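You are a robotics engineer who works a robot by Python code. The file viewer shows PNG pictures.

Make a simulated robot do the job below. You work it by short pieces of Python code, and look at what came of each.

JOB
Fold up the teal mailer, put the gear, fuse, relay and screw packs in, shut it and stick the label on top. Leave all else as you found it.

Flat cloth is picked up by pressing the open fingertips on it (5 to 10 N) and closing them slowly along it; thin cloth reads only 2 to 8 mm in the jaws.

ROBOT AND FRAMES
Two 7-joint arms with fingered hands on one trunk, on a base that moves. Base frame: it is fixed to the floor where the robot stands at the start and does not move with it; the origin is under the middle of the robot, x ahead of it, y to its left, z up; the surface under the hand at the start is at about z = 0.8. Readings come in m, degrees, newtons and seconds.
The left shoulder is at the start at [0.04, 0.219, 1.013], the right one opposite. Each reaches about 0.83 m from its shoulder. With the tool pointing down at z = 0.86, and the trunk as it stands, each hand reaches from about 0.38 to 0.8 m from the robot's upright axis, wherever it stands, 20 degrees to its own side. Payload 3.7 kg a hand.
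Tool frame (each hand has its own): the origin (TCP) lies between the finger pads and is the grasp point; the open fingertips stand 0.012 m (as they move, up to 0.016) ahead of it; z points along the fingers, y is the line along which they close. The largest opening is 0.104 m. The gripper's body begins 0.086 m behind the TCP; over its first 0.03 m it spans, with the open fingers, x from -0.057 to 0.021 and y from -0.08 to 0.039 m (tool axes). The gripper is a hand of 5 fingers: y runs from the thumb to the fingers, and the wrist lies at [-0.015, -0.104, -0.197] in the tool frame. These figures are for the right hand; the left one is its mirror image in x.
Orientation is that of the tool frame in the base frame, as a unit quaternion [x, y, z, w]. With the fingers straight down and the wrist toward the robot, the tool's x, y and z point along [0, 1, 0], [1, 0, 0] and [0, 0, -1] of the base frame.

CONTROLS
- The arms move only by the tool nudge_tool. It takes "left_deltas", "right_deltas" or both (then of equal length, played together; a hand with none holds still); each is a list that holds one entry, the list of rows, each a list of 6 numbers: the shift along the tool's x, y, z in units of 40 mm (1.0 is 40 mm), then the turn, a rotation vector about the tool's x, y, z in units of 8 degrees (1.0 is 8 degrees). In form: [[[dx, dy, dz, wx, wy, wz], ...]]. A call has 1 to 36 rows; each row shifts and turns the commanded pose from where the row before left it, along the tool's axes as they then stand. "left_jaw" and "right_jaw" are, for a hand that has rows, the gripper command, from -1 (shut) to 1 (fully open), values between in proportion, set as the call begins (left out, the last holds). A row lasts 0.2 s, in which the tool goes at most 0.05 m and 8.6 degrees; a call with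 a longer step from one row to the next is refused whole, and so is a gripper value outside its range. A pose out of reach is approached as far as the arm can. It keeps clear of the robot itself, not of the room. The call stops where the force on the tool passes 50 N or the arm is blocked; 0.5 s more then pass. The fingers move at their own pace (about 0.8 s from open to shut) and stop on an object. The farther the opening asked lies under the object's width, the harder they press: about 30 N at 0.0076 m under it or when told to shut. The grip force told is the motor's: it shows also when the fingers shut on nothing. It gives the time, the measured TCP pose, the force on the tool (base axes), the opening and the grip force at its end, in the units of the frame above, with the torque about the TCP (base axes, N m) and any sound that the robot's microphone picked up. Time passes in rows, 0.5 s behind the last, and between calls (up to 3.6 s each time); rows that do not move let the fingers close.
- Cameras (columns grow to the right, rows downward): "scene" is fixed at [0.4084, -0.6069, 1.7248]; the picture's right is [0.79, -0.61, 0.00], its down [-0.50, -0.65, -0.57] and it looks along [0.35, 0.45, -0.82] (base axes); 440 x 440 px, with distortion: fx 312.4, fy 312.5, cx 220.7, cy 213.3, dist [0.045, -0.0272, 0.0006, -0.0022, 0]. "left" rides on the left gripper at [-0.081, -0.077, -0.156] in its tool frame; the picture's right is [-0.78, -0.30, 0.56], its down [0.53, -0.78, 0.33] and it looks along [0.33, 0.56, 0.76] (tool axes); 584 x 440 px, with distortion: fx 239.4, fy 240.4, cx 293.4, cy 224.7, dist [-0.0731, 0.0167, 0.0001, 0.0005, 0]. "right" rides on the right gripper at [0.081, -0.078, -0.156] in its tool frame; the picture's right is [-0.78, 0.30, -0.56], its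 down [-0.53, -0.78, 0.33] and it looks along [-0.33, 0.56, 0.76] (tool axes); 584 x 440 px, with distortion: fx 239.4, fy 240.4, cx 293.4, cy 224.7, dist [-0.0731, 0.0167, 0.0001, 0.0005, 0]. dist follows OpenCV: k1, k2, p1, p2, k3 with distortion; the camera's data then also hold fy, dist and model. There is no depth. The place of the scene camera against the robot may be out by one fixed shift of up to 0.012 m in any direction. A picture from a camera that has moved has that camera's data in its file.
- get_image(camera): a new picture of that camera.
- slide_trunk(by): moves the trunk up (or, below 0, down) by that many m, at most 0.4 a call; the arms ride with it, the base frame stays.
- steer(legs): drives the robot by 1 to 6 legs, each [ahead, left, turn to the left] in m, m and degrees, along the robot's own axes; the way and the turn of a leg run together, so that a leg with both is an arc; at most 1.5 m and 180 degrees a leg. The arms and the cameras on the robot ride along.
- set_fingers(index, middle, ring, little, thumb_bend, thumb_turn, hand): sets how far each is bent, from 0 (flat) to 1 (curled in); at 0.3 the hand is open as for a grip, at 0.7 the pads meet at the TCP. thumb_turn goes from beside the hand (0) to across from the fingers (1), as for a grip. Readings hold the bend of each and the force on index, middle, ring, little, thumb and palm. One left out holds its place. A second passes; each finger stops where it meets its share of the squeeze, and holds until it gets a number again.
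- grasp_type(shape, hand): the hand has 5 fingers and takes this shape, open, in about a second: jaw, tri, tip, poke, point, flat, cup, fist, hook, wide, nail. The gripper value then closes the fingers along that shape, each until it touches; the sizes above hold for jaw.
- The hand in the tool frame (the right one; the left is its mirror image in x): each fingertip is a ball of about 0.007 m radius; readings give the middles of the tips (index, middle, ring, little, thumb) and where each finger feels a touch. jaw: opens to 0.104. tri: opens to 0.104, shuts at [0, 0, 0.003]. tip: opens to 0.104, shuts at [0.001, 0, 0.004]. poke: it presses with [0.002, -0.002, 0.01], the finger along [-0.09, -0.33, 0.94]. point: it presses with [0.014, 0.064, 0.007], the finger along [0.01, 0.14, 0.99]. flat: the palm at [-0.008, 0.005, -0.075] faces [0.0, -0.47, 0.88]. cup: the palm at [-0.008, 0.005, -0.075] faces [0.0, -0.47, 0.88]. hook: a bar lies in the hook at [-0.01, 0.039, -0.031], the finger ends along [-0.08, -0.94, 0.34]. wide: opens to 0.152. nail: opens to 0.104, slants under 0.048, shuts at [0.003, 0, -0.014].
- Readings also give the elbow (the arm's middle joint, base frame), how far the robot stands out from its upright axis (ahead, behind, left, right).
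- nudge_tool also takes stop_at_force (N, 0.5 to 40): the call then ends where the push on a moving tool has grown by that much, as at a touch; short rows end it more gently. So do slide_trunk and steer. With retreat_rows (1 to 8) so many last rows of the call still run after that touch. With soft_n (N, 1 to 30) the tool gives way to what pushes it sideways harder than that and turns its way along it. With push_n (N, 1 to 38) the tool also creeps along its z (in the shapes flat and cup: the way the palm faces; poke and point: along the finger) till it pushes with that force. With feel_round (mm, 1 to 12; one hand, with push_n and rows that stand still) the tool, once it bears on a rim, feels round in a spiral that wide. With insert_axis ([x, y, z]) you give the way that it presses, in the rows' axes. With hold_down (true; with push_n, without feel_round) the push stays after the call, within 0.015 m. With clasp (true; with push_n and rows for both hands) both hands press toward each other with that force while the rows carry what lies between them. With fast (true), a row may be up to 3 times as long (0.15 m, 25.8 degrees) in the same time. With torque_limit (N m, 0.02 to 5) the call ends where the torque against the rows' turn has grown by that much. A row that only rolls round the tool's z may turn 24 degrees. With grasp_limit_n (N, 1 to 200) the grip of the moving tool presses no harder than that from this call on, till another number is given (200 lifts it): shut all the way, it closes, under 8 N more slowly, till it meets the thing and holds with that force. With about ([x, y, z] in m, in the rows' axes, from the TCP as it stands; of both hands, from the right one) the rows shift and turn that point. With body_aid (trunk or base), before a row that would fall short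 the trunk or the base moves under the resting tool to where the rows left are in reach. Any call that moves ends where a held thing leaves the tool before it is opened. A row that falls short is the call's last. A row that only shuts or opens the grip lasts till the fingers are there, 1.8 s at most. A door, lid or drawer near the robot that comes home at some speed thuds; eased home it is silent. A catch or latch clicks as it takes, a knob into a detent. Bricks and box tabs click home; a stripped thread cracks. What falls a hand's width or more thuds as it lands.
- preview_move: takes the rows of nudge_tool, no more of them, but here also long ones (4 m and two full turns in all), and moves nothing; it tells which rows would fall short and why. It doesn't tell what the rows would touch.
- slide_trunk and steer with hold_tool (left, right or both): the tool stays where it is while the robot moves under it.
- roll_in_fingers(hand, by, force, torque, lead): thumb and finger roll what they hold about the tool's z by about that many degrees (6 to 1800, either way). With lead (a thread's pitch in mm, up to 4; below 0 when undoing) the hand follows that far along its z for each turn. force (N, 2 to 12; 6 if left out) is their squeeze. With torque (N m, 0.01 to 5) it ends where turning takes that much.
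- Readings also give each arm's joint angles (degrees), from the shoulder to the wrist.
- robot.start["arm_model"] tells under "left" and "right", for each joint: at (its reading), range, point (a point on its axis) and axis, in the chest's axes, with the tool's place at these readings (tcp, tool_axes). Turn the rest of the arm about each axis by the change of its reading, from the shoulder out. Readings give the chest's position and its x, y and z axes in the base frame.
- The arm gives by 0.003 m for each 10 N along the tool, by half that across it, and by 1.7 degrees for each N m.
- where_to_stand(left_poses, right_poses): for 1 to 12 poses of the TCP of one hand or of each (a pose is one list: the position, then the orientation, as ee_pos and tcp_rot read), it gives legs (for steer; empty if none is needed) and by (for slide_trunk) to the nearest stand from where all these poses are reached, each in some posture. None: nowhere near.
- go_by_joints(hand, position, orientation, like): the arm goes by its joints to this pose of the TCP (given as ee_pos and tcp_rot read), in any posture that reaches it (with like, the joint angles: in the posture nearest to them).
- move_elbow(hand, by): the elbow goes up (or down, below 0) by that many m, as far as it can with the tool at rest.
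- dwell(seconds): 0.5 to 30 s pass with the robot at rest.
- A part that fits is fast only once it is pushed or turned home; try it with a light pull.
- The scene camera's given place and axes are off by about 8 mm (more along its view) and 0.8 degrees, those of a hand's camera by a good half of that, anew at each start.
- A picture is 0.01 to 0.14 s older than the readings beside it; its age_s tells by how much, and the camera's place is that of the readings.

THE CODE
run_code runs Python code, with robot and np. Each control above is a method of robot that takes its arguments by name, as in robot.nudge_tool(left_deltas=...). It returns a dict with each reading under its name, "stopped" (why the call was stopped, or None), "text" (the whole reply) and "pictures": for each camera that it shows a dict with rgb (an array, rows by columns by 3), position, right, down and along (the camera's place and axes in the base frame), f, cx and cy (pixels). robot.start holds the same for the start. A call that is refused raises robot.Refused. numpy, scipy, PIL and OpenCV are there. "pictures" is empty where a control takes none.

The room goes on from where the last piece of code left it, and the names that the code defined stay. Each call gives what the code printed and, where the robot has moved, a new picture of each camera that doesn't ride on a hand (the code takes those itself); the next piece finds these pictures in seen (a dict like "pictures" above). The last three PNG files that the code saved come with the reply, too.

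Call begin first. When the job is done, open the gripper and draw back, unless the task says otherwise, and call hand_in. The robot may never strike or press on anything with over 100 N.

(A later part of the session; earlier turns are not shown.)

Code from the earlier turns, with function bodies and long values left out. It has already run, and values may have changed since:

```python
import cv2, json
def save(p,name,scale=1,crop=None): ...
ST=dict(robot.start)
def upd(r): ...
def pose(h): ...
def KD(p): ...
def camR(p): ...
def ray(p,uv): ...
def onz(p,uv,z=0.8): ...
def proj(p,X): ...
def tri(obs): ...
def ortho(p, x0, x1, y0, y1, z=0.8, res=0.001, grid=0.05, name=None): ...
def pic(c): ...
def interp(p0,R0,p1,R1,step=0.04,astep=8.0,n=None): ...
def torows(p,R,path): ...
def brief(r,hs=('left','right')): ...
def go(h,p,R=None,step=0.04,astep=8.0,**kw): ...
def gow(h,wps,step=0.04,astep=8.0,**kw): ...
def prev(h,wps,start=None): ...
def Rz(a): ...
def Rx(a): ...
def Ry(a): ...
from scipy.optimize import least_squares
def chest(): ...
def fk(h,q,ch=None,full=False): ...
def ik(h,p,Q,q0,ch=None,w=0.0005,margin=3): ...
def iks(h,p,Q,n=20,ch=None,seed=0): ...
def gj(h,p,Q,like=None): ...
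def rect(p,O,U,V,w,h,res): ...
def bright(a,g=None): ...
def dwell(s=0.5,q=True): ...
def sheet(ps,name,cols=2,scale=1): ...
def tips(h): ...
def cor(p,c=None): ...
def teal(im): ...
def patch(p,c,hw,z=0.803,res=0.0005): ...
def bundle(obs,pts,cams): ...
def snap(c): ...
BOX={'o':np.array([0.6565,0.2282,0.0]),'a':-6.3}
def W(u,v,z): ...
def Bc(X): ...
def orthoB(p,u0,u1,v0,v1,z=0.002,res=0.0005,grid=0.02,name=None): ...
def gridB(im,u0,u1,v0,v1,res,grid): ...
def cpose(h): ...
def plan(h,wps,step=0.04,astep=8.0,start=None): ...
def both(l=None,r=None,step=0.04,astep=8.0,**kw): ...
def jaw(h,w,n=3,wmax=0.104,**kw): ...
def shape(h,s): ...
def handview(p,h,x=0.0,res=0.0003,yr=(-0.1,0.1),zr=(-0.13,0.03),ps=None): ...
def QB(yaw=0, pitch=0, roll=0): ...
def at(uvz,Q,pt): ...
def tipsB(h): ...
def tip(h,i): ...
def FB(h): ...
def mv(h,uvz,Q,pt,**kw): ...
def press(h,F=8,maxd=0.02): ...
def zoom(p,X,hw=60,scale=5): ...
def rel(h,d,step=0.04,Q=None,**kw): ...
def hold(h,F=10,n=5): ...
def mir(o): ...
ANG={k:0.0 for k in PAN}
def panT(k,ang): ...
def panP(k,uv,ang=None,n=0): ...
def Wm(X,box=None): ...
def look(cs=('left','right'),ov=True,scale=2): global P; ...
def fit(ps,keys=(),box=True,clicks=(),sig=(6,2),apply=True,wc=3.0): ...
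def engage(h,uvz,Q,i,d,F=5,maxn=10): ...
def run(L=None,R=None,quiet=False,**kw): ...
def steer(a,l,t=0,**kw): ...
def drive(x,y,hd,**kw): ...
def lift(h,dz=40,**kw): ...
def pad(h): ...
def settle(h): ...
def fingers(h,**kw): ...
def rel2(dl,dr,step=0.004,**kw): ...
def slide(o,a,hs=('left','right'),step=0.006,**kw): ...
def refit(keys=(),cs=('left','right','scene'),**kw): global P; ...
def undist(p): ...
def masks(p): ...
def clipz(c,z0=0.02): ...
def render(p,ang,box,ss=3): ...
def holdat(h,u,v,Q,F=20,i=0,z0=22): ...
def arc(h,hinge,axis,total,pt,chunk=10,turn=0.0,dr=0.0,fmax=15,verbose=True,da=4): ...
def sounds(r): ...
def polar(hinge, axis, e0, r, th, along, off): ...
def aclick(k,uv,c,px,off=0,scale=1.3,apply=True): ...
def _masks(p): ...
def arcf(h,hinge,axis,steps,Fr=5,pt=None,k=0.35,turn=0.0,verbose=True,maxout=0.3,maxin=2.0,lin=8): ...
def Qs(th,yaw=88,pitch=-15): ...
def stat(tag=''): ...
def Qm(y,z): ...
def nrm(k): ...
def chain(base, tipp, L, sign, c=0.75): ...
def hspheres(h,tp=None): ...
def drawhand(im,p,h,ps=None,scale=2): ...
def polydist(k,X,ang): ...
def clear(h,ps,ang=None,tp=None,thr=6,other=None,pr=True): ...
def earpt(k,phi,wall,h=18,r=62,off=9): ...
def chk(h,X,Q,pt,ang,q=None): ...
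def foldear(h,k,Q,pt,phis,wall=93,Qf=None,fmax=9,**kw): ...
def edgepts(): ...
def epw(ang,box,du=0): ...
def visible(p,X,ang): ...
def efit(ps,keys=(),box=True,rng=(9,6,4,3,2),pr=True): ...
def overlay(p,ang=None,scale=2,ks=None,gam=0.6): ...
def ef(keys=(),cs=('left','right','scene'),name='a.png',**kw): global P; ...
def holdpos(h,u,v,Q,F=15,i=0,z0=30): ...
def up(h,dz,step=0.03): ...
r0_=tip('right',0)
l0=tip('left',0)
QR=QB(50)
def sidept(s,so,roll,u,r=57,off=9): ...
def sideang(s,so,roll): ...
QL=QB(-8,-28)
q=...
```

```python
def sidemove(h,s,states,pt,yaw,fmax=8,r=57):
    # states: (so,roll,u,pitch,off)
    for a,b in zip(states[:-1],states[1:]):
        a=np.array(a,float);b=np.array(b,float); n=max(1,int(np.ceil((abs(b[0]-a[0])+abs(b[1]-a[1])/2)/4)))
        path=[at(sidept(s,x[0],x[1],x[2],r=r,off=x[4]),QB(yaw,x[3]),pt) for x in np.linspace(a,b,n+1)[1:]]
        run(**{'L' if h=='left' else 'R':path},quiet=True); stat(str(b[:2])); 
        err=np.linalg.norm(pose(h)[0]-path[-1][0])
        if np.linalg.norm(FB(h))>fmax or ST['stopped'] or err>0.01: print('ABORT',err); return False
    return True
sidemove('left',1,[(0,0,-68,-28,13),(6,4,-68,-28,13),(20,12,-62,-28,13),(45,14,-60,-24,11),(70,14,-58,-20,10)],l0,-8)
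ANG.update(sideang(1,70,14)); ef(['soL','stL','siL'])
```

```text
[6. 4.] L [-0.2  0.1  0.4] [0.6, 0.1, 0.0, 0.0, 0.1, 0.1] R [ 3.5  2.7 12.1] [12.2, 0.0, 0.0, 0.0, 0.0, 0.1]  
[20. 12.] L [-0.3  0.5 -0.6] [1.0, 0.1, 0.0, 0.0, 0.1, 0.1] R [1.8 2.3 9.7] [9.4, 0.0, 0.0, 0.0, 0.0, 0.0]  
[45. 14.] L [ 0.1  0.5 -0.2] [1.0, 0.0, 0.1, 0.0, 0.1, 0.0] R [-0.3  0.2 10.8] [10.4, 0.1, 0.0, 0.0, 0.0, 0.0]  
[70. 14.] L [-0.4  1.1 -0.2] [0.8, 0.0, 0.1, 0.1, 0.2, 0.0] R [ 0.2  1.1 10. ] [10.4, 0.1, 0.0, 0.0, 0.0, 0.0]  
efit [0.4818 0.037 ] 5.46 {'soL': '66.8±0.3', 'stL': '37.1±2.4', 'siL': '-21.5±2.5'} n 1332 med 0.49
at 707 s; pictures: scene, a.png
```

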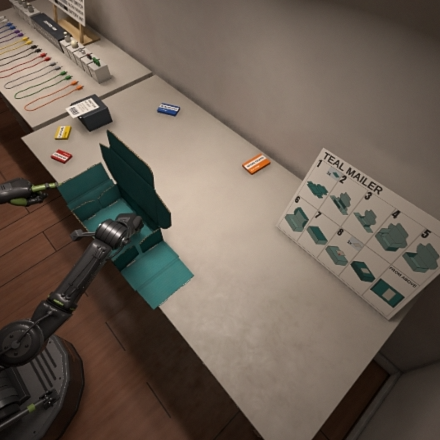

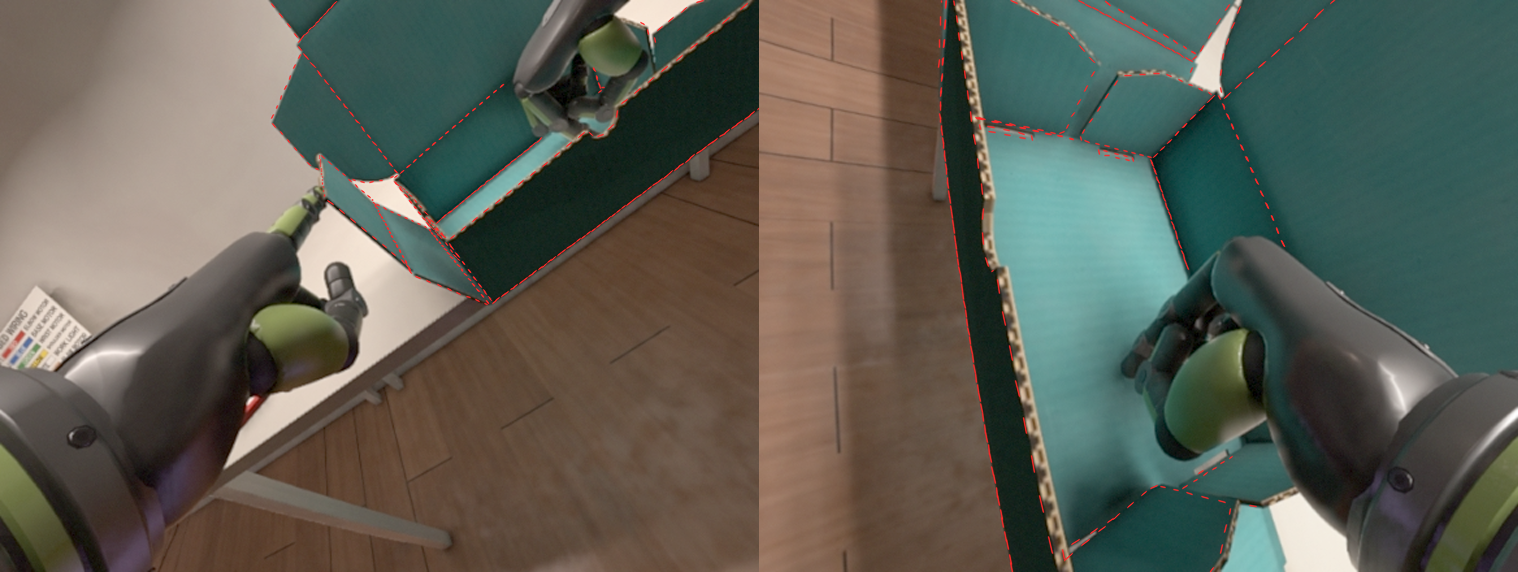

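```python
_efit=efit
import inspect
def efit(ps,keys=(),box=True,rng=(9,6,4,3,2),pr=True):
    keys=list(keys); ps=list(ps); G=[]
    for p in ps:
        im=p['rgb'].astype(np.float32); s=im.sum(2); G.append([cv2.GaussianBlur(np.log(s+40),(0,0),0.9),cv2.GaussianBlur((im[...,1]-im[...,0])/(s+60)*3,(0,0),0.9)])
    def unpack(x):
        b=dict(BOX); a=dict(ANG)
        if box: b={'o':BOX['o']+np.array([x[0],x[1],0])/1000,'a':BOX['a']+x[2]/3}
        for i,k in enumerate(keys):
            for kk in (['st'+k[-1],'si'+k[-1]] if k[:4]=='roll' else [k]): a[kk]=ANG[kk]+x[3+i]*(0.5 if k[:4]=='roll' else 1)
        return a,b
    for rg in rng:
        obs=[]; X=epw(ANG,BOX); X2=epw(ANG,BOX,2)
        for p,g in zip(ps,G):
            uv=proj(p,Wm(X)); tv=proj(p,Wm(X2))-uv; H,Wd=g[0].shape
            ok=visible(p,X,ANG)&(uv[:,0]>5)&(uv[:,0]<Wd-5)&(uv[:,1]>5)&(uv[:,1]<H-5)&(np.linalg.norm(tv,axis=1)>0.3)
            idx=np.where(ok)[0]
            if not len(idx): continue
            nv=np.c_[-tv[idx,1],tv[idx,0]]; nv/=np.linalg.norm(nv,axis=1)[:,None]
            r_=rg if p['cam']!='scene' else max(1.5,rg/3); ss=np.arange(-r_-0.5,r_+0.51,0.5); Sx=(uv[idx,None]+nv[:,None]*ss[None,:,None]).astype(np.float32)
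            gr=sum(np.abs(np.gradient(cv2.remap(c,Sx[...,0],Sx[...,1],cv2.INTER_LINEAR,borderMode=cv2.BORDER_REPLICATE),axis=1))*2 for c in g)
            sc=gr*np.exp(-0.5*(ss/(r_*1.2))**2); j=sc.argmax(1); mag=gr[np.arange(len(j)),j]; good=(mag>0.035)&(j>0)&(j<len(ss)-1)
            obs.append((p,idx[good],(uv[idx]+nv*ss[j][:,None])[good],nv[good],np.sqrt(np.minimum(mag[good],0.12)/0.12)))
        def f(x):
            a,b=unpack(x); Xw=Wm(epw(a,b),b)
            return np.concatenate([((proj(p,Xw[i])-t)*n).sum(1)*w for p,i,t,n,w in obs if len(i)]+[0.15*x])
        s=least_squares(f,np.zeros(3+len(keys)),loss='cauchy',f_scale=max(1,rg/3),x_scale=1,max_nfev=12)
        a,b=unpack(s.x); BOX.update(b); ANG.update(a)
    sd=np.sqrt(np.diag(np.linalg.inv(s.jac.T@s.jac+1e-6*np.eye(len(s.x)))))
    if pr: print('efit',BOX['o'][:2].round(4),round(BOX['a'],2),{k:'%.1f±%.1f'%(ANG[k] if k[:4]!='roll' else ANG['st'+k[-1]]+ANG['si'+k[-1]],sd[3+i]) for i,k in enumerate(keys)},'n',len(s.fun),'med',np.median(abs(s.fun)).round(2))
rel('right',(0,0,-1.3),quiet=True)
sidemove('left',1,[(70,14,-58,-20,10),(88,16,-58,-16,9),(90,35,-58,-12,9),(90,55,-58,-12,9),(90,75,-56,-8,9)],l0,-8)
ANG.update(sideang(1,90,72)); ef(['soL','rollL','lid'])
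```

```text
[88. 16.] L [-0.4  1.3  0.2] [0.7, 0.1, 0.0, 0.0, 0.0, 0.1] R [-1.2  2.3 12.1] [12.0, 0.1, 0.0, 0.0, 0.0, 0.1]  
[90. 35.] L [-0.6  0.2  0.1] [1.1, 0.0, 0.0, 0.0, 0.0, 0.1] R [-0.9  0.7 12.4] [12.1, 0.0, 0.0, 0.0, 0.1, 0.0]  
[90. 55.] L [0.2 1.4 2.2] [2.1, 0.1, 0.0, 0.1, 0.0, 0.0] R [-1.1  1.4 12.6] [12.3, 0.0, 0.0, 0.1, 0.0, 0.0]  
[90. 75.] L [ 0.8 -0.3  2. ] [2.3, 0.0, 0.0, 0.0, 0.1, 0.1] R [-2.   1.8 11.2] [11.6, 0.1, 0.0, 0.0, 0.0, 0.0]  
efit [0.4819 0.0371] 5.4 {'soL': '92.3±0.3', 'rollL': '64.5±0.4', 'lid': '-4.5±0.1'} n 1175 med 0.49
at 713 s; pictures: scene, a.png
```

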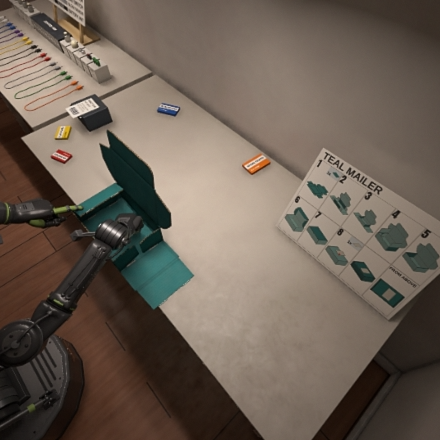

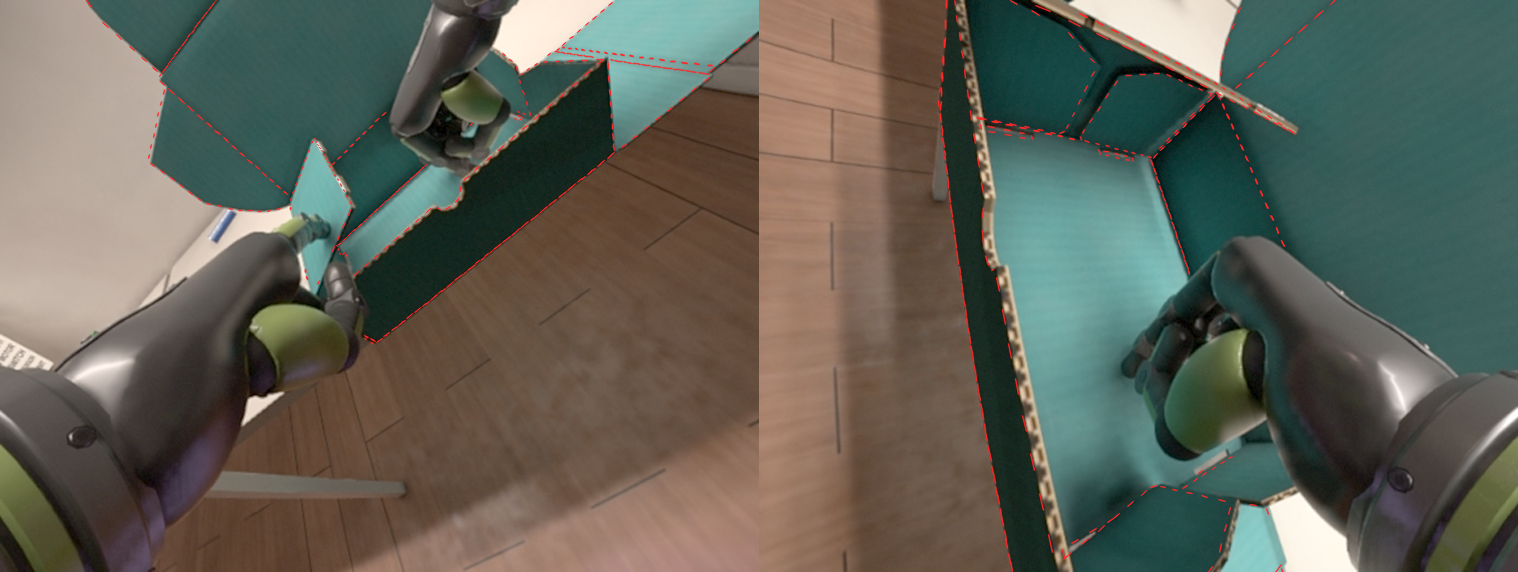

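```python
for ro,pt_ in((100,0),(122,8)): chk('left',sidept(1,91,ro,-50),QB(-8,pt_),l0,sideang(1,91,ro-8))
sidemove('left',1,[(90,75,-56,-8,9),(91,100,-52,0,9),(91,122,-48,8,9)],l0,-8)
ANG.update(sideang(1,91,112)); ef(['soL','rollL'],name='b.png'); dwell(4)
sidemove('left',1,[(91,122,-48,8,9),(88,50,-56,-8,9),(60,20,-58,-18,12)],l0,-8)
ANG.update(sideang(1,66,62)); ef(['soL','rollL'],rng=(20,14,9,6,4,2))
```

```text
[-50.  62.  83.] [  68.   13.  -53.   97.   36. -101.   50.] 0.0 index3/siL:-7
[-50.  66.  60.] [  69.   11.  -51.   90.   41. -104.   47.] 0.0 index2/siL:0 index3/siL:-7
[ 91. 100.] L [-0.3 -0.6  1.8] [1.9, 0.0, 0.0, 0.0, 0.0, 0.0] R [-0.3  1.6 11.7] [11.4, 0.0, 0.0, 0.0, 0.0, 0.0]  
[ 91. 122.] L [-0.3 -2.5  1.2] [1.8, 0.0, 0.0, 0.0, 0.0, 0.0] R [-1.7  2.3 12.8] [12.4, 0.0, 0.0, 0.0, 0.1, 0.0]  
efit [0.4822 0.0379] 5.6 {'soL': '87.9±0.2', 'rollL': '114.1±0.6'} n 979 med 0.47
[88. 50.] L [0.7 0.  0.8] [0.0, 0.0, 0.0, 0.0, 0.1, 0.0] R [-0.3  1.5 11.6] [12.1, 0.0, 0.0, 0.0, 0.0, 0.0]  
[60. 20.] L [ 0.1 -0.5  0.2] [0.0, 0.1, 0.1, 0.0, 0.1, 0.0] R [-1.   0.6 11.8] [11.7, 0.1, 0.0, 0.0, 0.0, 0.0]  
efit [0.4824 0.0372] 5.68 {'soL': '66.6±0.2', 'rollL': '83.9±0.2'} n 1245 med 0.5
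at 725 s; pictures: scene, b.png, a.png
```

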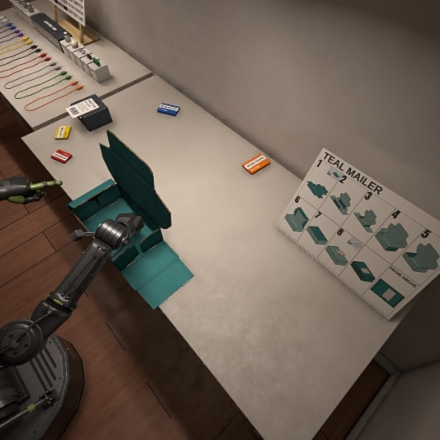

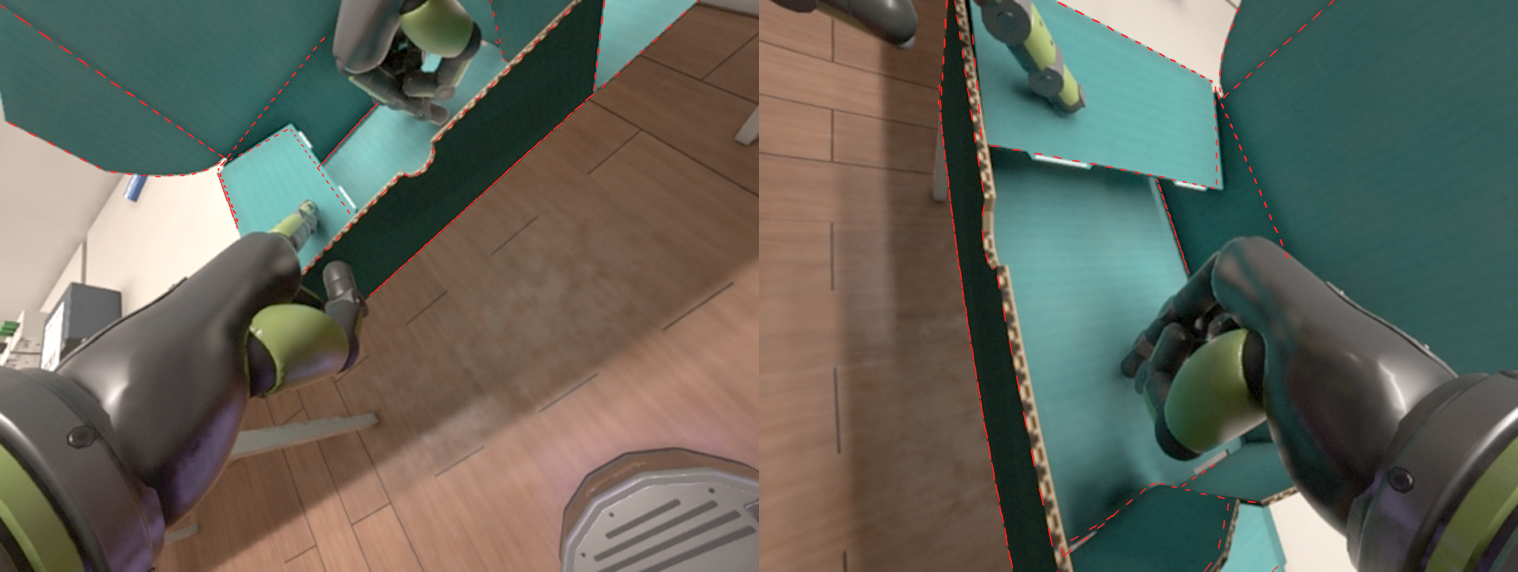

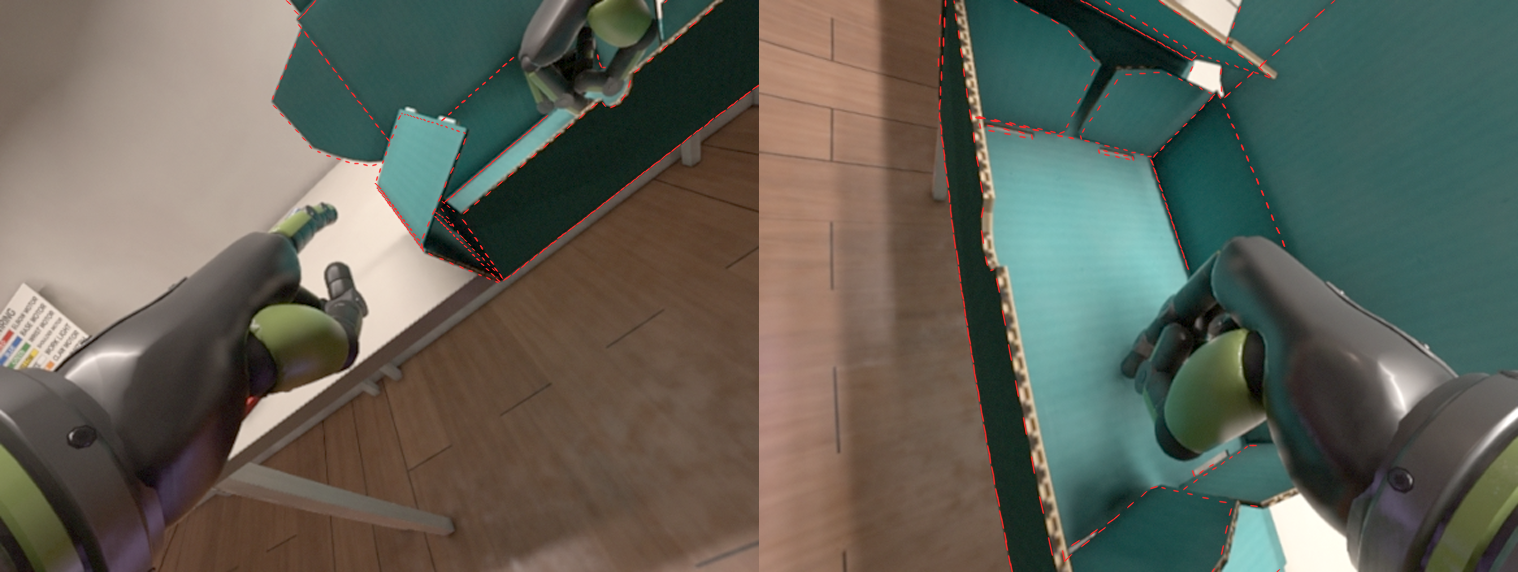

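```python
up('right',20); up('right',110); rel('left',(-20,30,50),quiet=True)
both(at((-60,250,190),QB(-30,0),l0),None,quiet=True)
shape('left','jaw'); 
drive(-0.07,0.05,5.3)
def jawtips(h,w):
    f=w/0.104; T=np.array([[0.006,0.059,0.003],[-0.011,0.059,0.004],[-0.028,0.06,0],[-0.043,0.057,-0.019],[0,-0.06,0.002]])*f+np.array([[0.006,0.007,0.004],[-0.011,0.007,0.004],[-0.027,0.008,0],[-0.042,0.01,-0.012],[0,-0.008,0.003]])*(1-f)
    return T*[1 if h=='right' else -1,1,1]
def squeeze_state(s,so,ro,pitch,w=None,u=-4,r=54,offf=9,offt=9):
    h='left' if s>0 else 'right'; X=sidept(s,so,ro,u,r=r,off=offf)
    if w is None: w=min(0.104,((126+offt-s*X[1])/np.cos(np.radians(pitch))-15)/1000)
    T=jawtips(h,w); return at(X,QB(-90*s,pitch),T[1]),w,T
QR=QB(50); pr_=at((0,-50,10),QR,r0_); q=ST['left_joint angles']
for so,ro,pt_,w in((67,84,-15,0.104),(88,95,-20,0.104),(90,110,-20,None),(90,130,-14,None),(90,150,-5,None),(90,165,3,None),(90,180,5,None)):
    t,w,T=squeeze_state(1,so,ro,pt_,w); q,e=ik('left',*t,q); print(so,ro,round(w,3),q.round(),round(e,4),(Bc(t[0]+t[1].apply(T[4]))*1000).round()); clear('left',t,sideang(1,so,ro),T,thr=3,other=pr_)
```

```text
base [-0.0691, 0.0479, 5.2] None
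67 84 0.104 [ 67.  27. -33.  76.  97. -93. -48.] 0.0 [-15. 227.  86.]
  clr l index3/siL:1 middle3/siL:0
88 95 0.104 [ 62.  24. -33.  77.  96. -87. -49.] 0.0 [-15. 182.  53.]
  clr l index3/siL:1 middle3/siL:1
90 110 0.058 [ 61.  21. -35.  77.  94. -85. -48.] 0.0 [-15. 136.  51.]
  clr l thumb3/soL:1 index3/siL:1 middle3/siL:1
90 130 0.049 [ 63.  21. -38.  77.  91. -86. -47.] 0.0 [-15. 135.  41.]
  clr l thumb3/soL:1 index3/siL:1 middle3/siL:1
90 150 0.036 [ 66.  20. -42.  76.  87. -89. -44.] 0.0 [-15. 135.  37.]
  clr l thumb3/soL:1 index3/siL:1 middle3/siL:0
90 165 0.024 [ 69.  19. -47.  75.  83. -93. -42.] 0.0 [-15. 135.  35.]
  clr l thumb3/soL:0 index3/siL:1 middle3/siL:0 ring3/siL:3
90 180 0.01 [ 70.  19. -47.  75.  82. -94. -42.] 0.0 [-15. 135.  30.]
  clr l ring3/beL:3 thumb3/soL:0 index3/siL:1 middle3/siL:0 ring3/siL:2
at 739 s; pictures: scene
```

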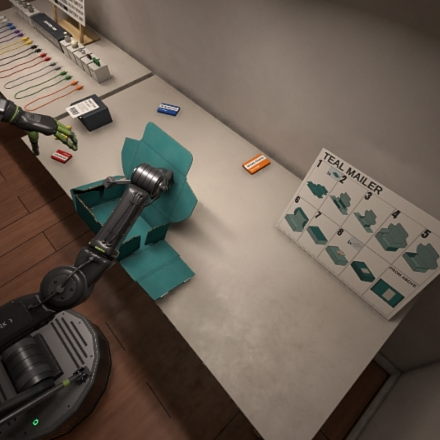

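```python
print(FB('right'),ST['right_finger forces'],tipsB('right')[0])
Pq={c:snap(c) for c in('left','right')}
rel('right',(-135,0,0),step=0.012)
P={c:snap(c) for c in('left','right','scene')}
sheet([overlay(p,scale=1.3) for p in(Pq['left'],Pq['right'],P['left'],P['right'])],'a.png')
```

```text
[ 0.4 -0.1  0.1] [0.1, 0.0, 0.1, 0.0, 0.1, 0.1] [134.6 -57.6 126.2]
t=742.0 stop=None
  r p=[ 0.4895 -0.0192  0.9306] F=[0.3, -0.3, 0.1] w=0.0000 ff=[0.1, 0.0, 0.1, 0.0, 0.0, 0.1]
  err right [0.0007 0.0014 0.    ] 0.1 [ 87.  38. -63.  88.  87. -78.  -1.]
at 742 s; pictures: scene, a.png
```

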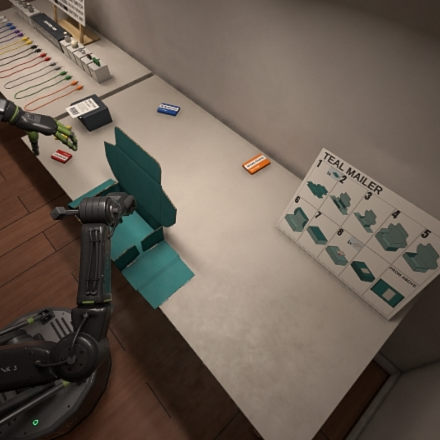

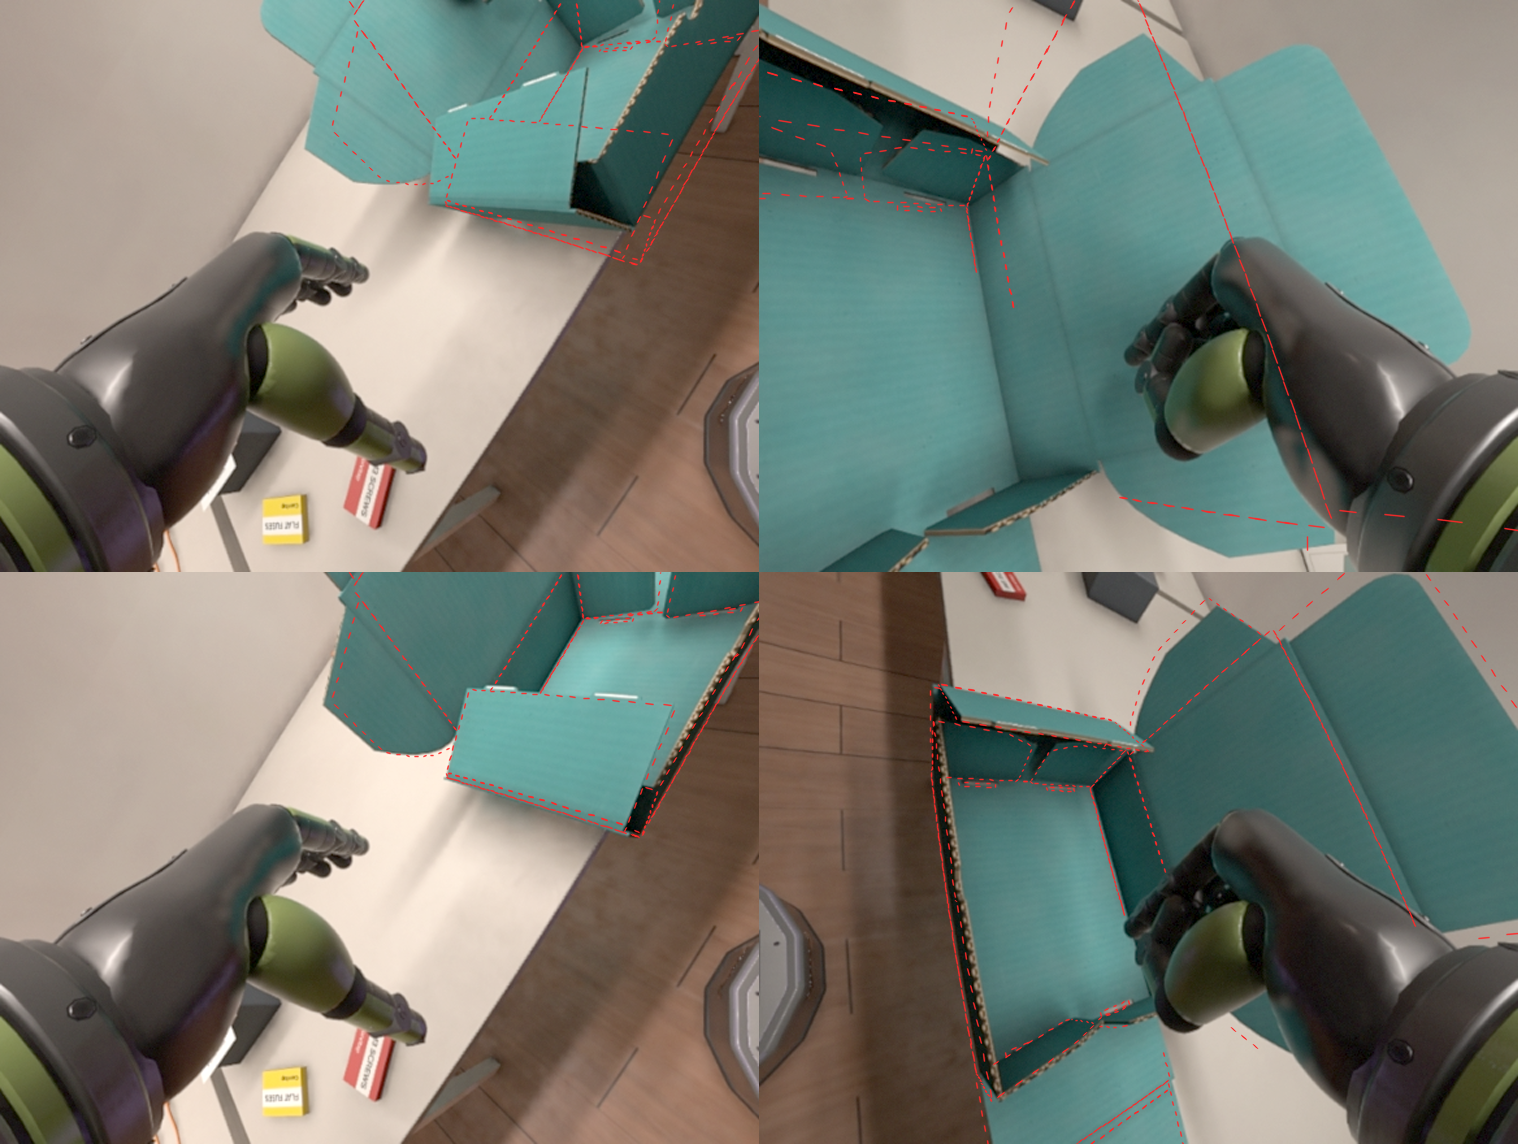

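```python
ANG['back']=83
ef(['front','back','lid','feR','beR','feL','beL','soL','rollL'],rng=(14,9,6,4,3,2))
```

```text
efit [0.4845 0.0375] 5.97 {'front': '87.9±0.1', 'back': '83.7±0.2', 'lid': '-5.9±0.4', 'feR': '99.8±0.3', 'beR': '92.7±0.5', 'feL': '90.2±0.7', 'beL': '89.2±0.6', 'soL': '66.0±0.2', 'rollL': '84.9±0.3'} n 1206 med 0.48
at 742 s; pictures: a.png
```

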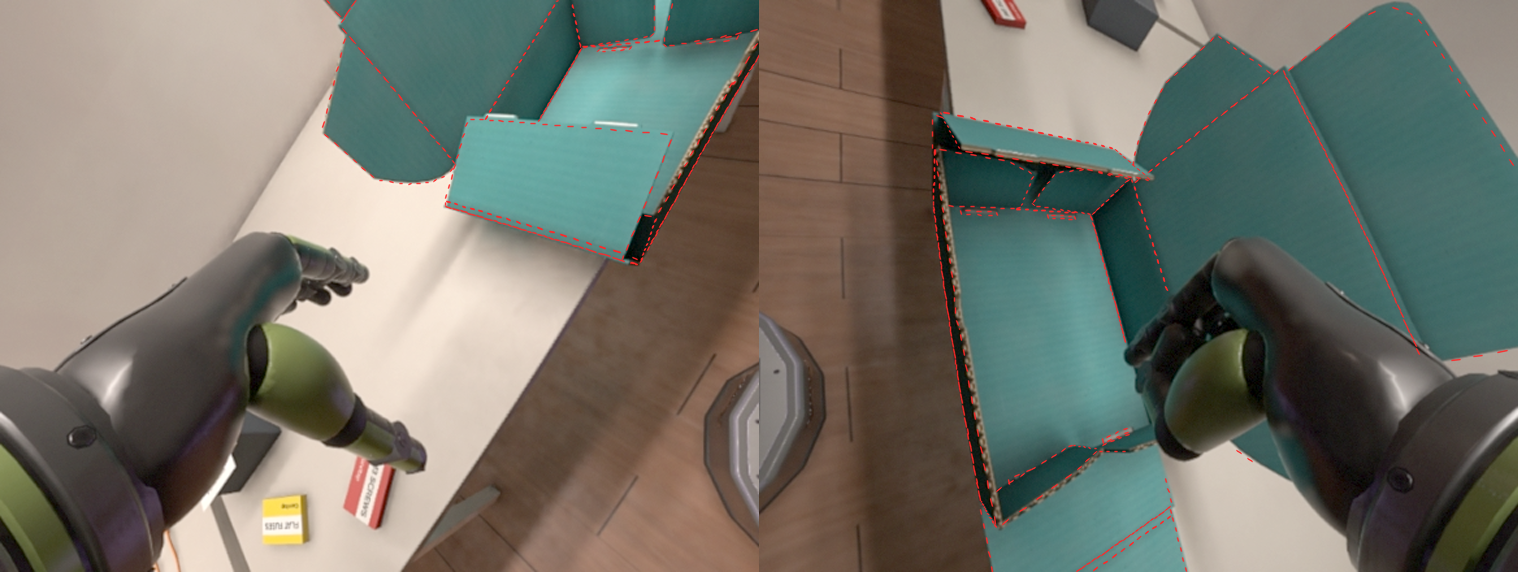

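```python
holdpos('right',0,-50,QR,15)
t,w,T=squeeze_state(1,66,85,-15,0.104,offf=14)
gow('left',[(t[0]+[0,0,0.05],t[1]),t+(0.012,)],quiet=True); stat('over')
def sq(s,states,lim=15,fmax=10,sub=1):
    h='left' if s>0 else 'right'; key='L' if s>0 else 'R'
    for st in states:
        t,w,T=squeeze_state(s,*st[:4],**(st[4] if len(st)>4 else {}))
        path=plan(h,[t],step=0.006,astep=4)
        r=run(**{key:path},quiet=True,**{h+'_jaw':float(np.clip(2*w/0.104-1,-1,1))},grasp_limit_n=lim)
        print(st[:2],'w %.3f/%.3f'%(w,ST[h+'_width']),end=' '); stat()
        if np.linalg.norm(FB(h))>fmax or r['stopped']: print('ABORT'); return False
    return True
sq(1,[(70,88,-16,0.104),(80,92,-18,0.104),(89,97,-20,0.104),(90,110,-20,0.085),(90,112,-20,0.066),(90,115,-19,None)])
ANG.update(sideang(1,89,115)); ef(['soL','rollL','back'])
```

```text
hold [ -2.8 -51.2   9.6] [-2.8 -1.  14.5]
over L [0.3 0.2 0.4] [0.0, 0.0, 0.1, 0.0, 0.0, 0.1] R [-5.8 -2.3 15.3] [15.0, 0.0, 0.0, 0.1, 0.0, 0.1]  
(70, 88) w 0.104/0.099  L [0.3 0.3 0.7] [0.0, 0.4, 0.1, 0.1, 0.0, 0.0] R [-3.3 -3.6 13.9] [14.9, 0.0, 0.1, 0.0, 0.1, 0.0]  
(80, 92) w 0.104/0.099  L [ 0.2 -0.1 -0.1] [0.1, 0.4, 0.0, 0.0, 0.0, 0.1] R [-5.  -2.5 14.7] [14.9, 0.0, 0.0, 0.0, 0.0, 0.0]  
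(89, 97) w 0.104/0.104  L [-0.8 -0.   0.5] [0.0, 0.5, 0.1, 0.0, 0.0, 0.1] R [-4.  -2.6 15.1] [14.9, 0.0, 0.0, 0.1, 0.1, 0.1]  
(90, 110) w 0.085/0.084  L [0.2 0.4 1. ] [0.5, 0.4, 0.0, 0.0, 0.0, 0.0] R [-4.2 -2.9 14.5] [14.9, 0.1, 0.1, 0.0, 0.1, 0.1]  
(90, 112) w 0.066/0.075  L [ 0.8 -0.6  1.3] [0.6, 0.7, 0.0, 0.0, 0.0, 0.1] R [-5.9 -2.2 15.6] [14.9, 0.0, 0.0, 0.1, 0.1, 0.0]  
(90, 115) w 0.057/0.062  L [0.6 2.  0.5] [0.6, 1.0, 0.0, 0.1, 3.5, 0.1] R [-4.  -3.5 14.9] [15.1, 0.0, 0.1, 0.1, 0.0, 0.0]  
efit [0.4844 0.0363] 6.05 {'soL': '89.2±0.2', 'rollL': '125.8±0.5', 'back': '85.7±0.1'} n 956 med 0.5
at 759 s; pictures: scene, a.png
```

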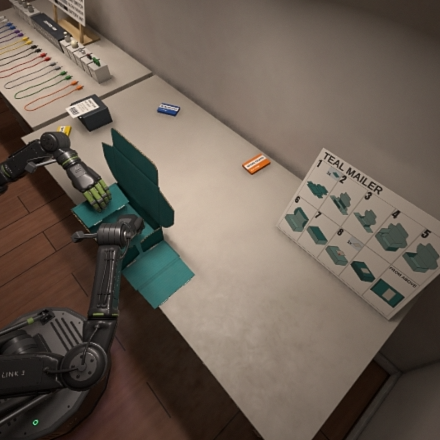

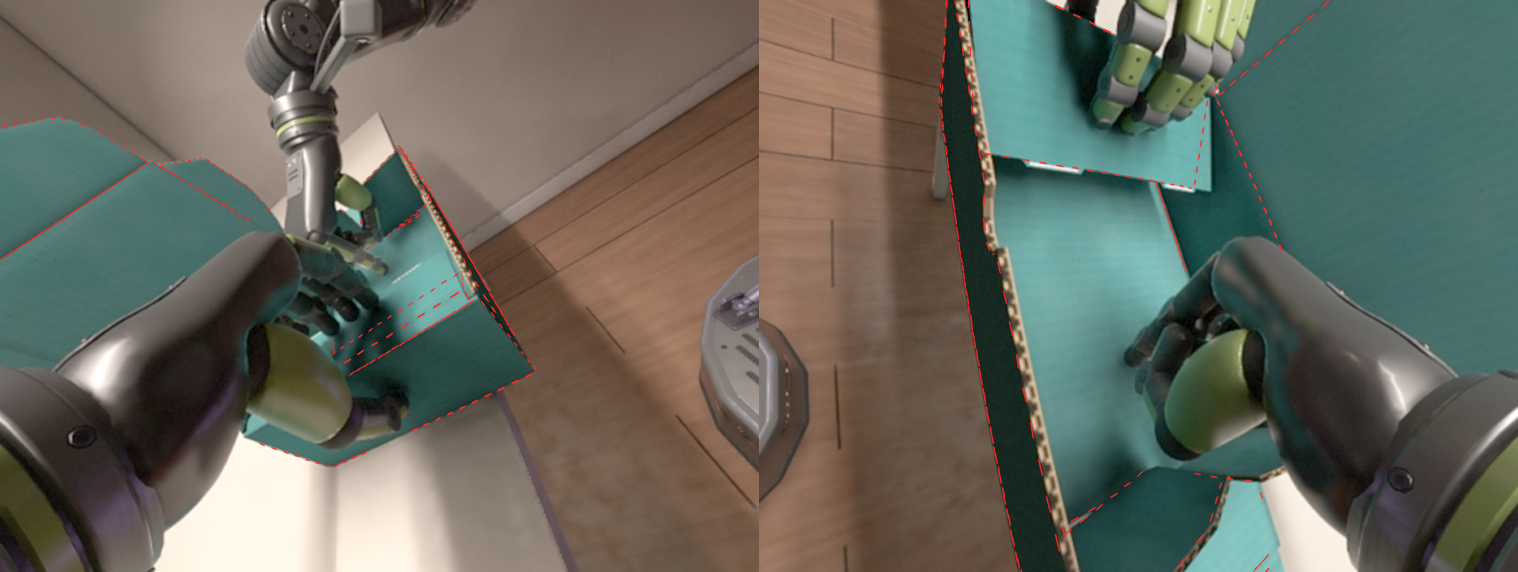

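```python
sq(1,[(90,128,-14,None),(90,138,-10,None),(90,147,-6,None),(90,156,-2,None),(90,164,2,None)],lim=20)
ANG.update(sideang(1,89,162)); ef(['soL','rollL','back'])
```

```text
(90, 128) w 0.050/0.050  L [0.3 0.2 1.1] [0.4, 0.3, 0.5, 0.0, 0.0, 0.1] R [-4.7 -1.9 14.5] [14.9, 0.0, 0.0, 0.1, 0.1, 0.0]  
(90, 138) w 0.044/0.044  L [-0.6  1.5  1.7] [1.4, 0.6, 0.0, 0.1, 3.8, 0.0] R [-4.2 -2.5 14.8] [14.9, 0.0, 0.0, 0.0, 0.0, 0.0]  
(90, 147) w 0.038/0.036  L [0.5 3.8 2.3] [2.2, 0.9, 0.0, 0.1, 7.3, 0.1] R [-5.  -2.4 15.9] [14.9, 0.1, 0.0, 0.0, 0.0, 0.1]  
(90, 156) w 0.031/0.029  L [0.4 7.7 3.5] [3.6, 0.5, 0.0, 0.0, 12.1, 0.0] R [-3.6 -3.8 14.9] [14.7, 0.0, 0.1, 0.0, 0.2, 0.0]  
(90, 164) w 0.024/0.029  L [-0.6  4.3  7.1] [6.1, 1.4, 0.0, 0.1, 11.4, 0.0] R [-4.2 -2.  14.7] [14.3, 0.0, 0.0, 0.0, 0.0, 0.0]  
efit [0.4843 0.0365] 6.03 {'soL': '89.6±0.2', 'rollL': '155.5±0.6', 'back': '86.1±0.1'} n 904 med 0.47
at 763 s; pictures: scene, a.png
```

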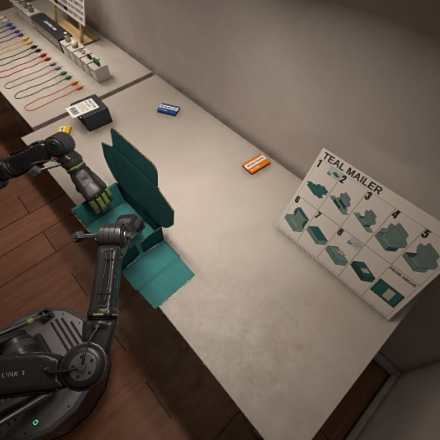

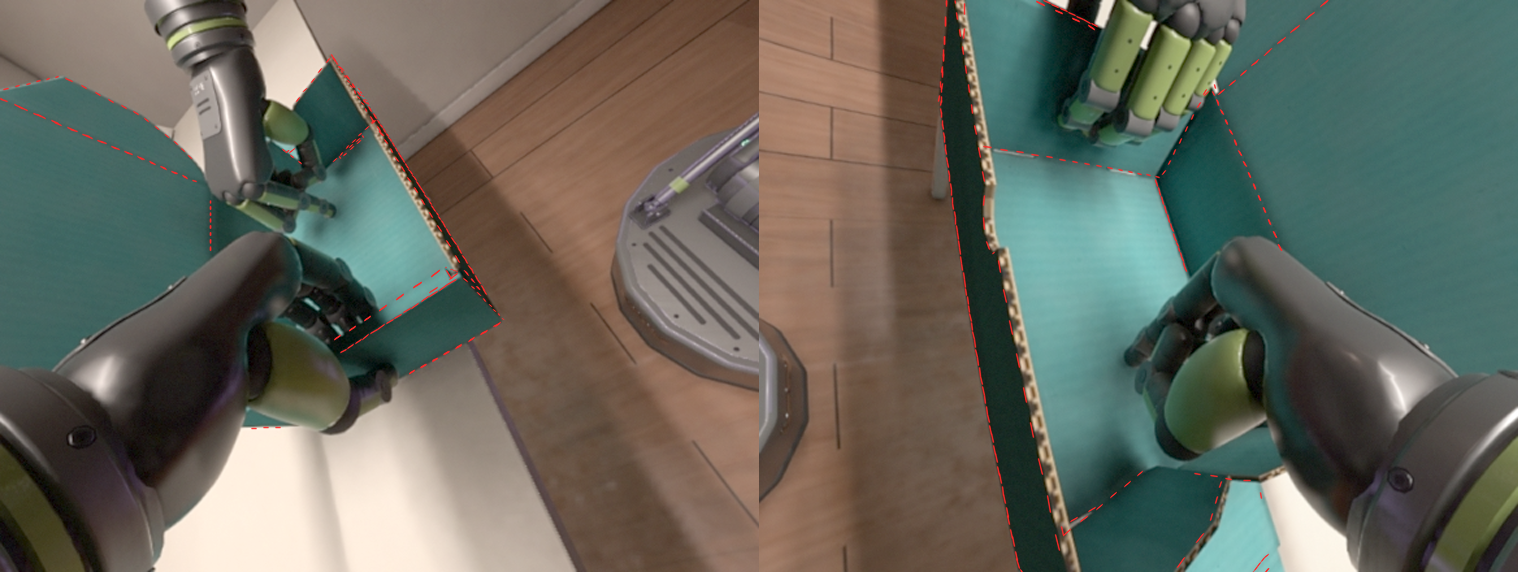

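```python
sheet([zoom(P['right'],Wm([[0,95,20]])[0],90,4),zoom(P['left'],Wm([[-60,120,70]])[0],90,4)],'a.png'); print(tipsB('left'))
```

```text
[[-19.9  97.8  38.6]
 [ -2.5  97.   38.1]
 [ 12.   95.2  39.9]
 [ 29.4  94.5  52.6]
 [-14.9 131.6  40.3]]
at 763 s; pictures: a.png
```

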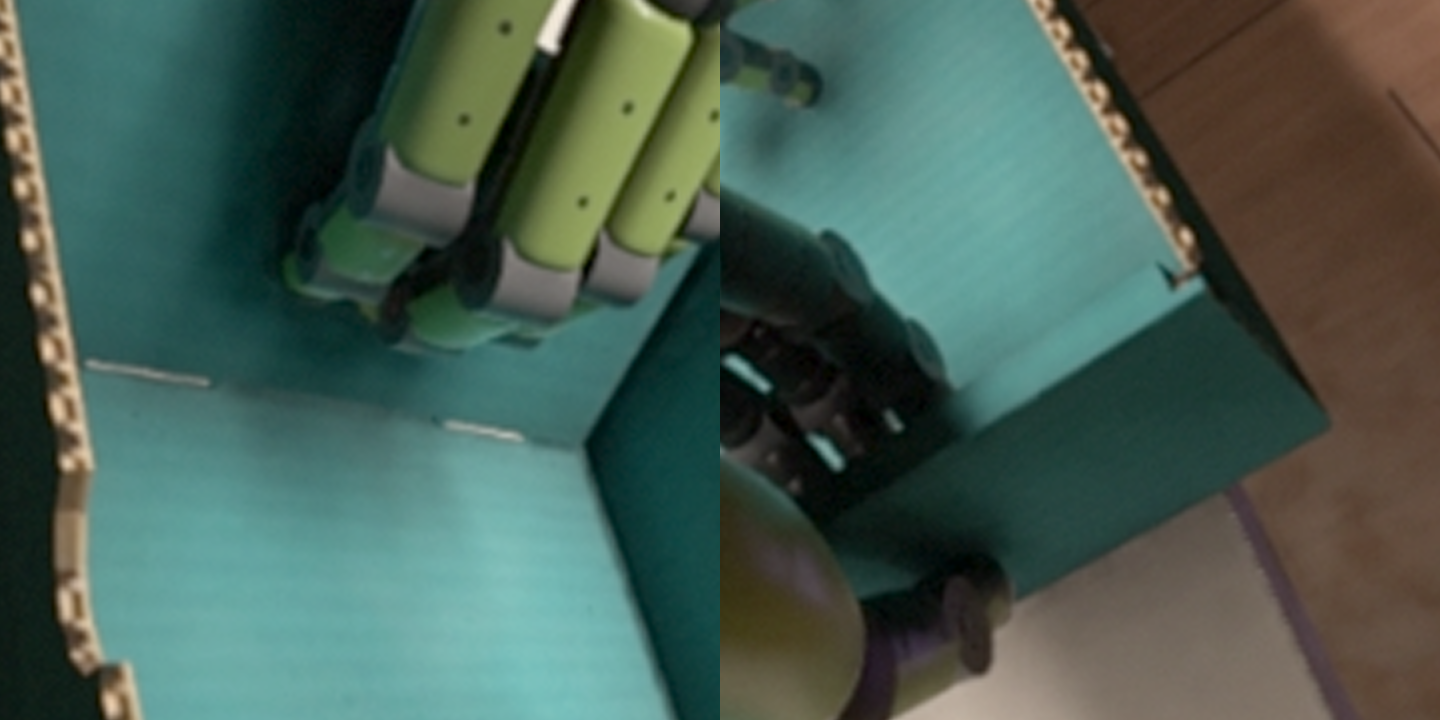

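```python
for dv,dz,w in((3,3,0.019),(2.5,0,0.013),(2,0,0.006)):
    p,Q=cpose('left'); path=interp(p,Q,p+Rz(BOX['a']).apply([0,dv/1000,dz/1000]),Q,n=2); path+=[path[-1]]*2
    r=run(L=path,quiet=True,left_jaw=2*w/0.104-1,grasp_limit_n=30); print(w,ST['left_width'],end=' '); stat(); print(tipsB('left')[[0,1,4]].ravel())
print(r['text'])
ANG.update(sideang(1,90,178)); ef(['soL','rollL','back'])
```

```text
0.019 0.022  L [-0.1  0.3  5.4] [6.7, 2.8, 1.2, 0.0, 10.6, 0.1] R [-4.  -1.7 14.6] [14.4, 0.0, 0.0, 0.0, 0.0, 0.1]  
[-19.9  99.1  37.9  -2.   97.6  37.6 -13.6 131.   39.4]
0.013 0.0204  L [-0.3 -3.6  3.2] [15.3, 7.7, 3.1, 0.0, 23.3, 0.0] R [-4.2 -1.8 14.6] [14.6, 0.0, 0.0, 0.0, 0.1, 0.0]  
[-19.7 100.7  37.9  -4.   99.7  37.5 -14.4 130.3  39.2]
0.006 0.0199  L [-0.6 -4.2  2.4] [14.9, 7.4, 3.0, 0.0, 21.7, 0.1] R [-3.6 -1.2 14. ] [14.5, 0.0, 0.0, 0.0, 0.1, 0.0]  
[-18.7 103.2  38.3  -2.5 102.3  37.9 -12.2 132.1  39.5]
time_s: 766.5
left_ee_pos: [0.4587, 0.1551, 0.8426]
left_tcp_rot: [0.999, 0.05, 0.002, -0.016]
left_wrist_force: [-0.2, -4.2, 2.4]
left_mean force: [0.09, -3.81, 2.61]
left_moment: [-0.1, 0.04, -0.07]
left_width: 0.0199
left_finger_force: 29.4
left_shape: jaw
left_bend: [0.63, 0.63, 0.63, 0.65, 0.65, 1.0]
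left_finger forces: [14.9, 7.4, 3.0, 0.0, 21.7, 0.1]
left_fingertips: [[-0.0056, 0.0176, 0.0027], [0.0106, 0.0184, 0.0032], [0.0264, 0.017, -0.0011], [0.0423, 0.016, -0.0125], [0.0007, -0.0114, 0.0025]]
left_touch: [[-0.0045, 0.0148, 0.0039], [0.0115, 0.014, 0.0034], [0.0264, 0.0125, 0.0009], -, [0.001, -0.0055, 0.001]]
left_joint angles: [71.0, 20.2, -48.6, 73.7, 86.4, -90.9, -43.6]
left_elbow: [0.2293, 0.3929, 0.9239]
right_ee_pos: [0.4924, -0.0141, 0.8129]
right_tcp_rot: [0.294, 0.956, 0.005, 0.001]
right_wrist_force: [-3.5, -1.6, 14.0]
right_mean force: [-3.96, -1.76, 14.5]
right_moment: [0.09, 0.06, 0.04]
right_width: 0.0
right_finger_force: 0.0
right_shape: poke
right_bend: [0.71, 0.93, 0.95, 0.96, 1.0, 1.0]
right_finger forces: [14.5, 0.0, 0.0, 0.0, 0.1, 0.0]
right_fingertips: [[0.0025, -0.0001, 0.0024], [-0.0084, -0.0042, -0.0475], [-0.0248, -0.0069, -0.0555], [-0.0367, -0.0091, -0.0613], [0.0055, -0.003, -0.0411]]
right_touch: [[0.0046, 0.0028, 0.0099], -, -, -, -]
right_joint angles: [74.4, 39.4, -67.1, 91.2, 79.6, -65.2, -2.7]
right_elbow: [0.2573, -0.3299, 0.9487]
left joints allow a turn about the tool's z of: [50.0, -210.0]
trunk travel left (down, up): [-0.248, 0.223]
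robot x, y, heading: [-0.0693, 0.0479, 5.2]
stands out: [0.614, 0.42, 0.393, 0.483]
chest position: [-0.0688, 0.0485, 1.0107]
chest axes: [[0.9957, 0.0925, 0.0003], [-0.0925, 0.9957, 0.0009], [-0.0002, -0.0009, 1.0]]
efit [0.4844 0.0367] 6.07 {'soL': '89.2±0.2', 'rollL': '165.3±0.4', 'back': '86.1±0.1'} n 933 med 0.46
at 768 s; pictures: scene, a.png
```

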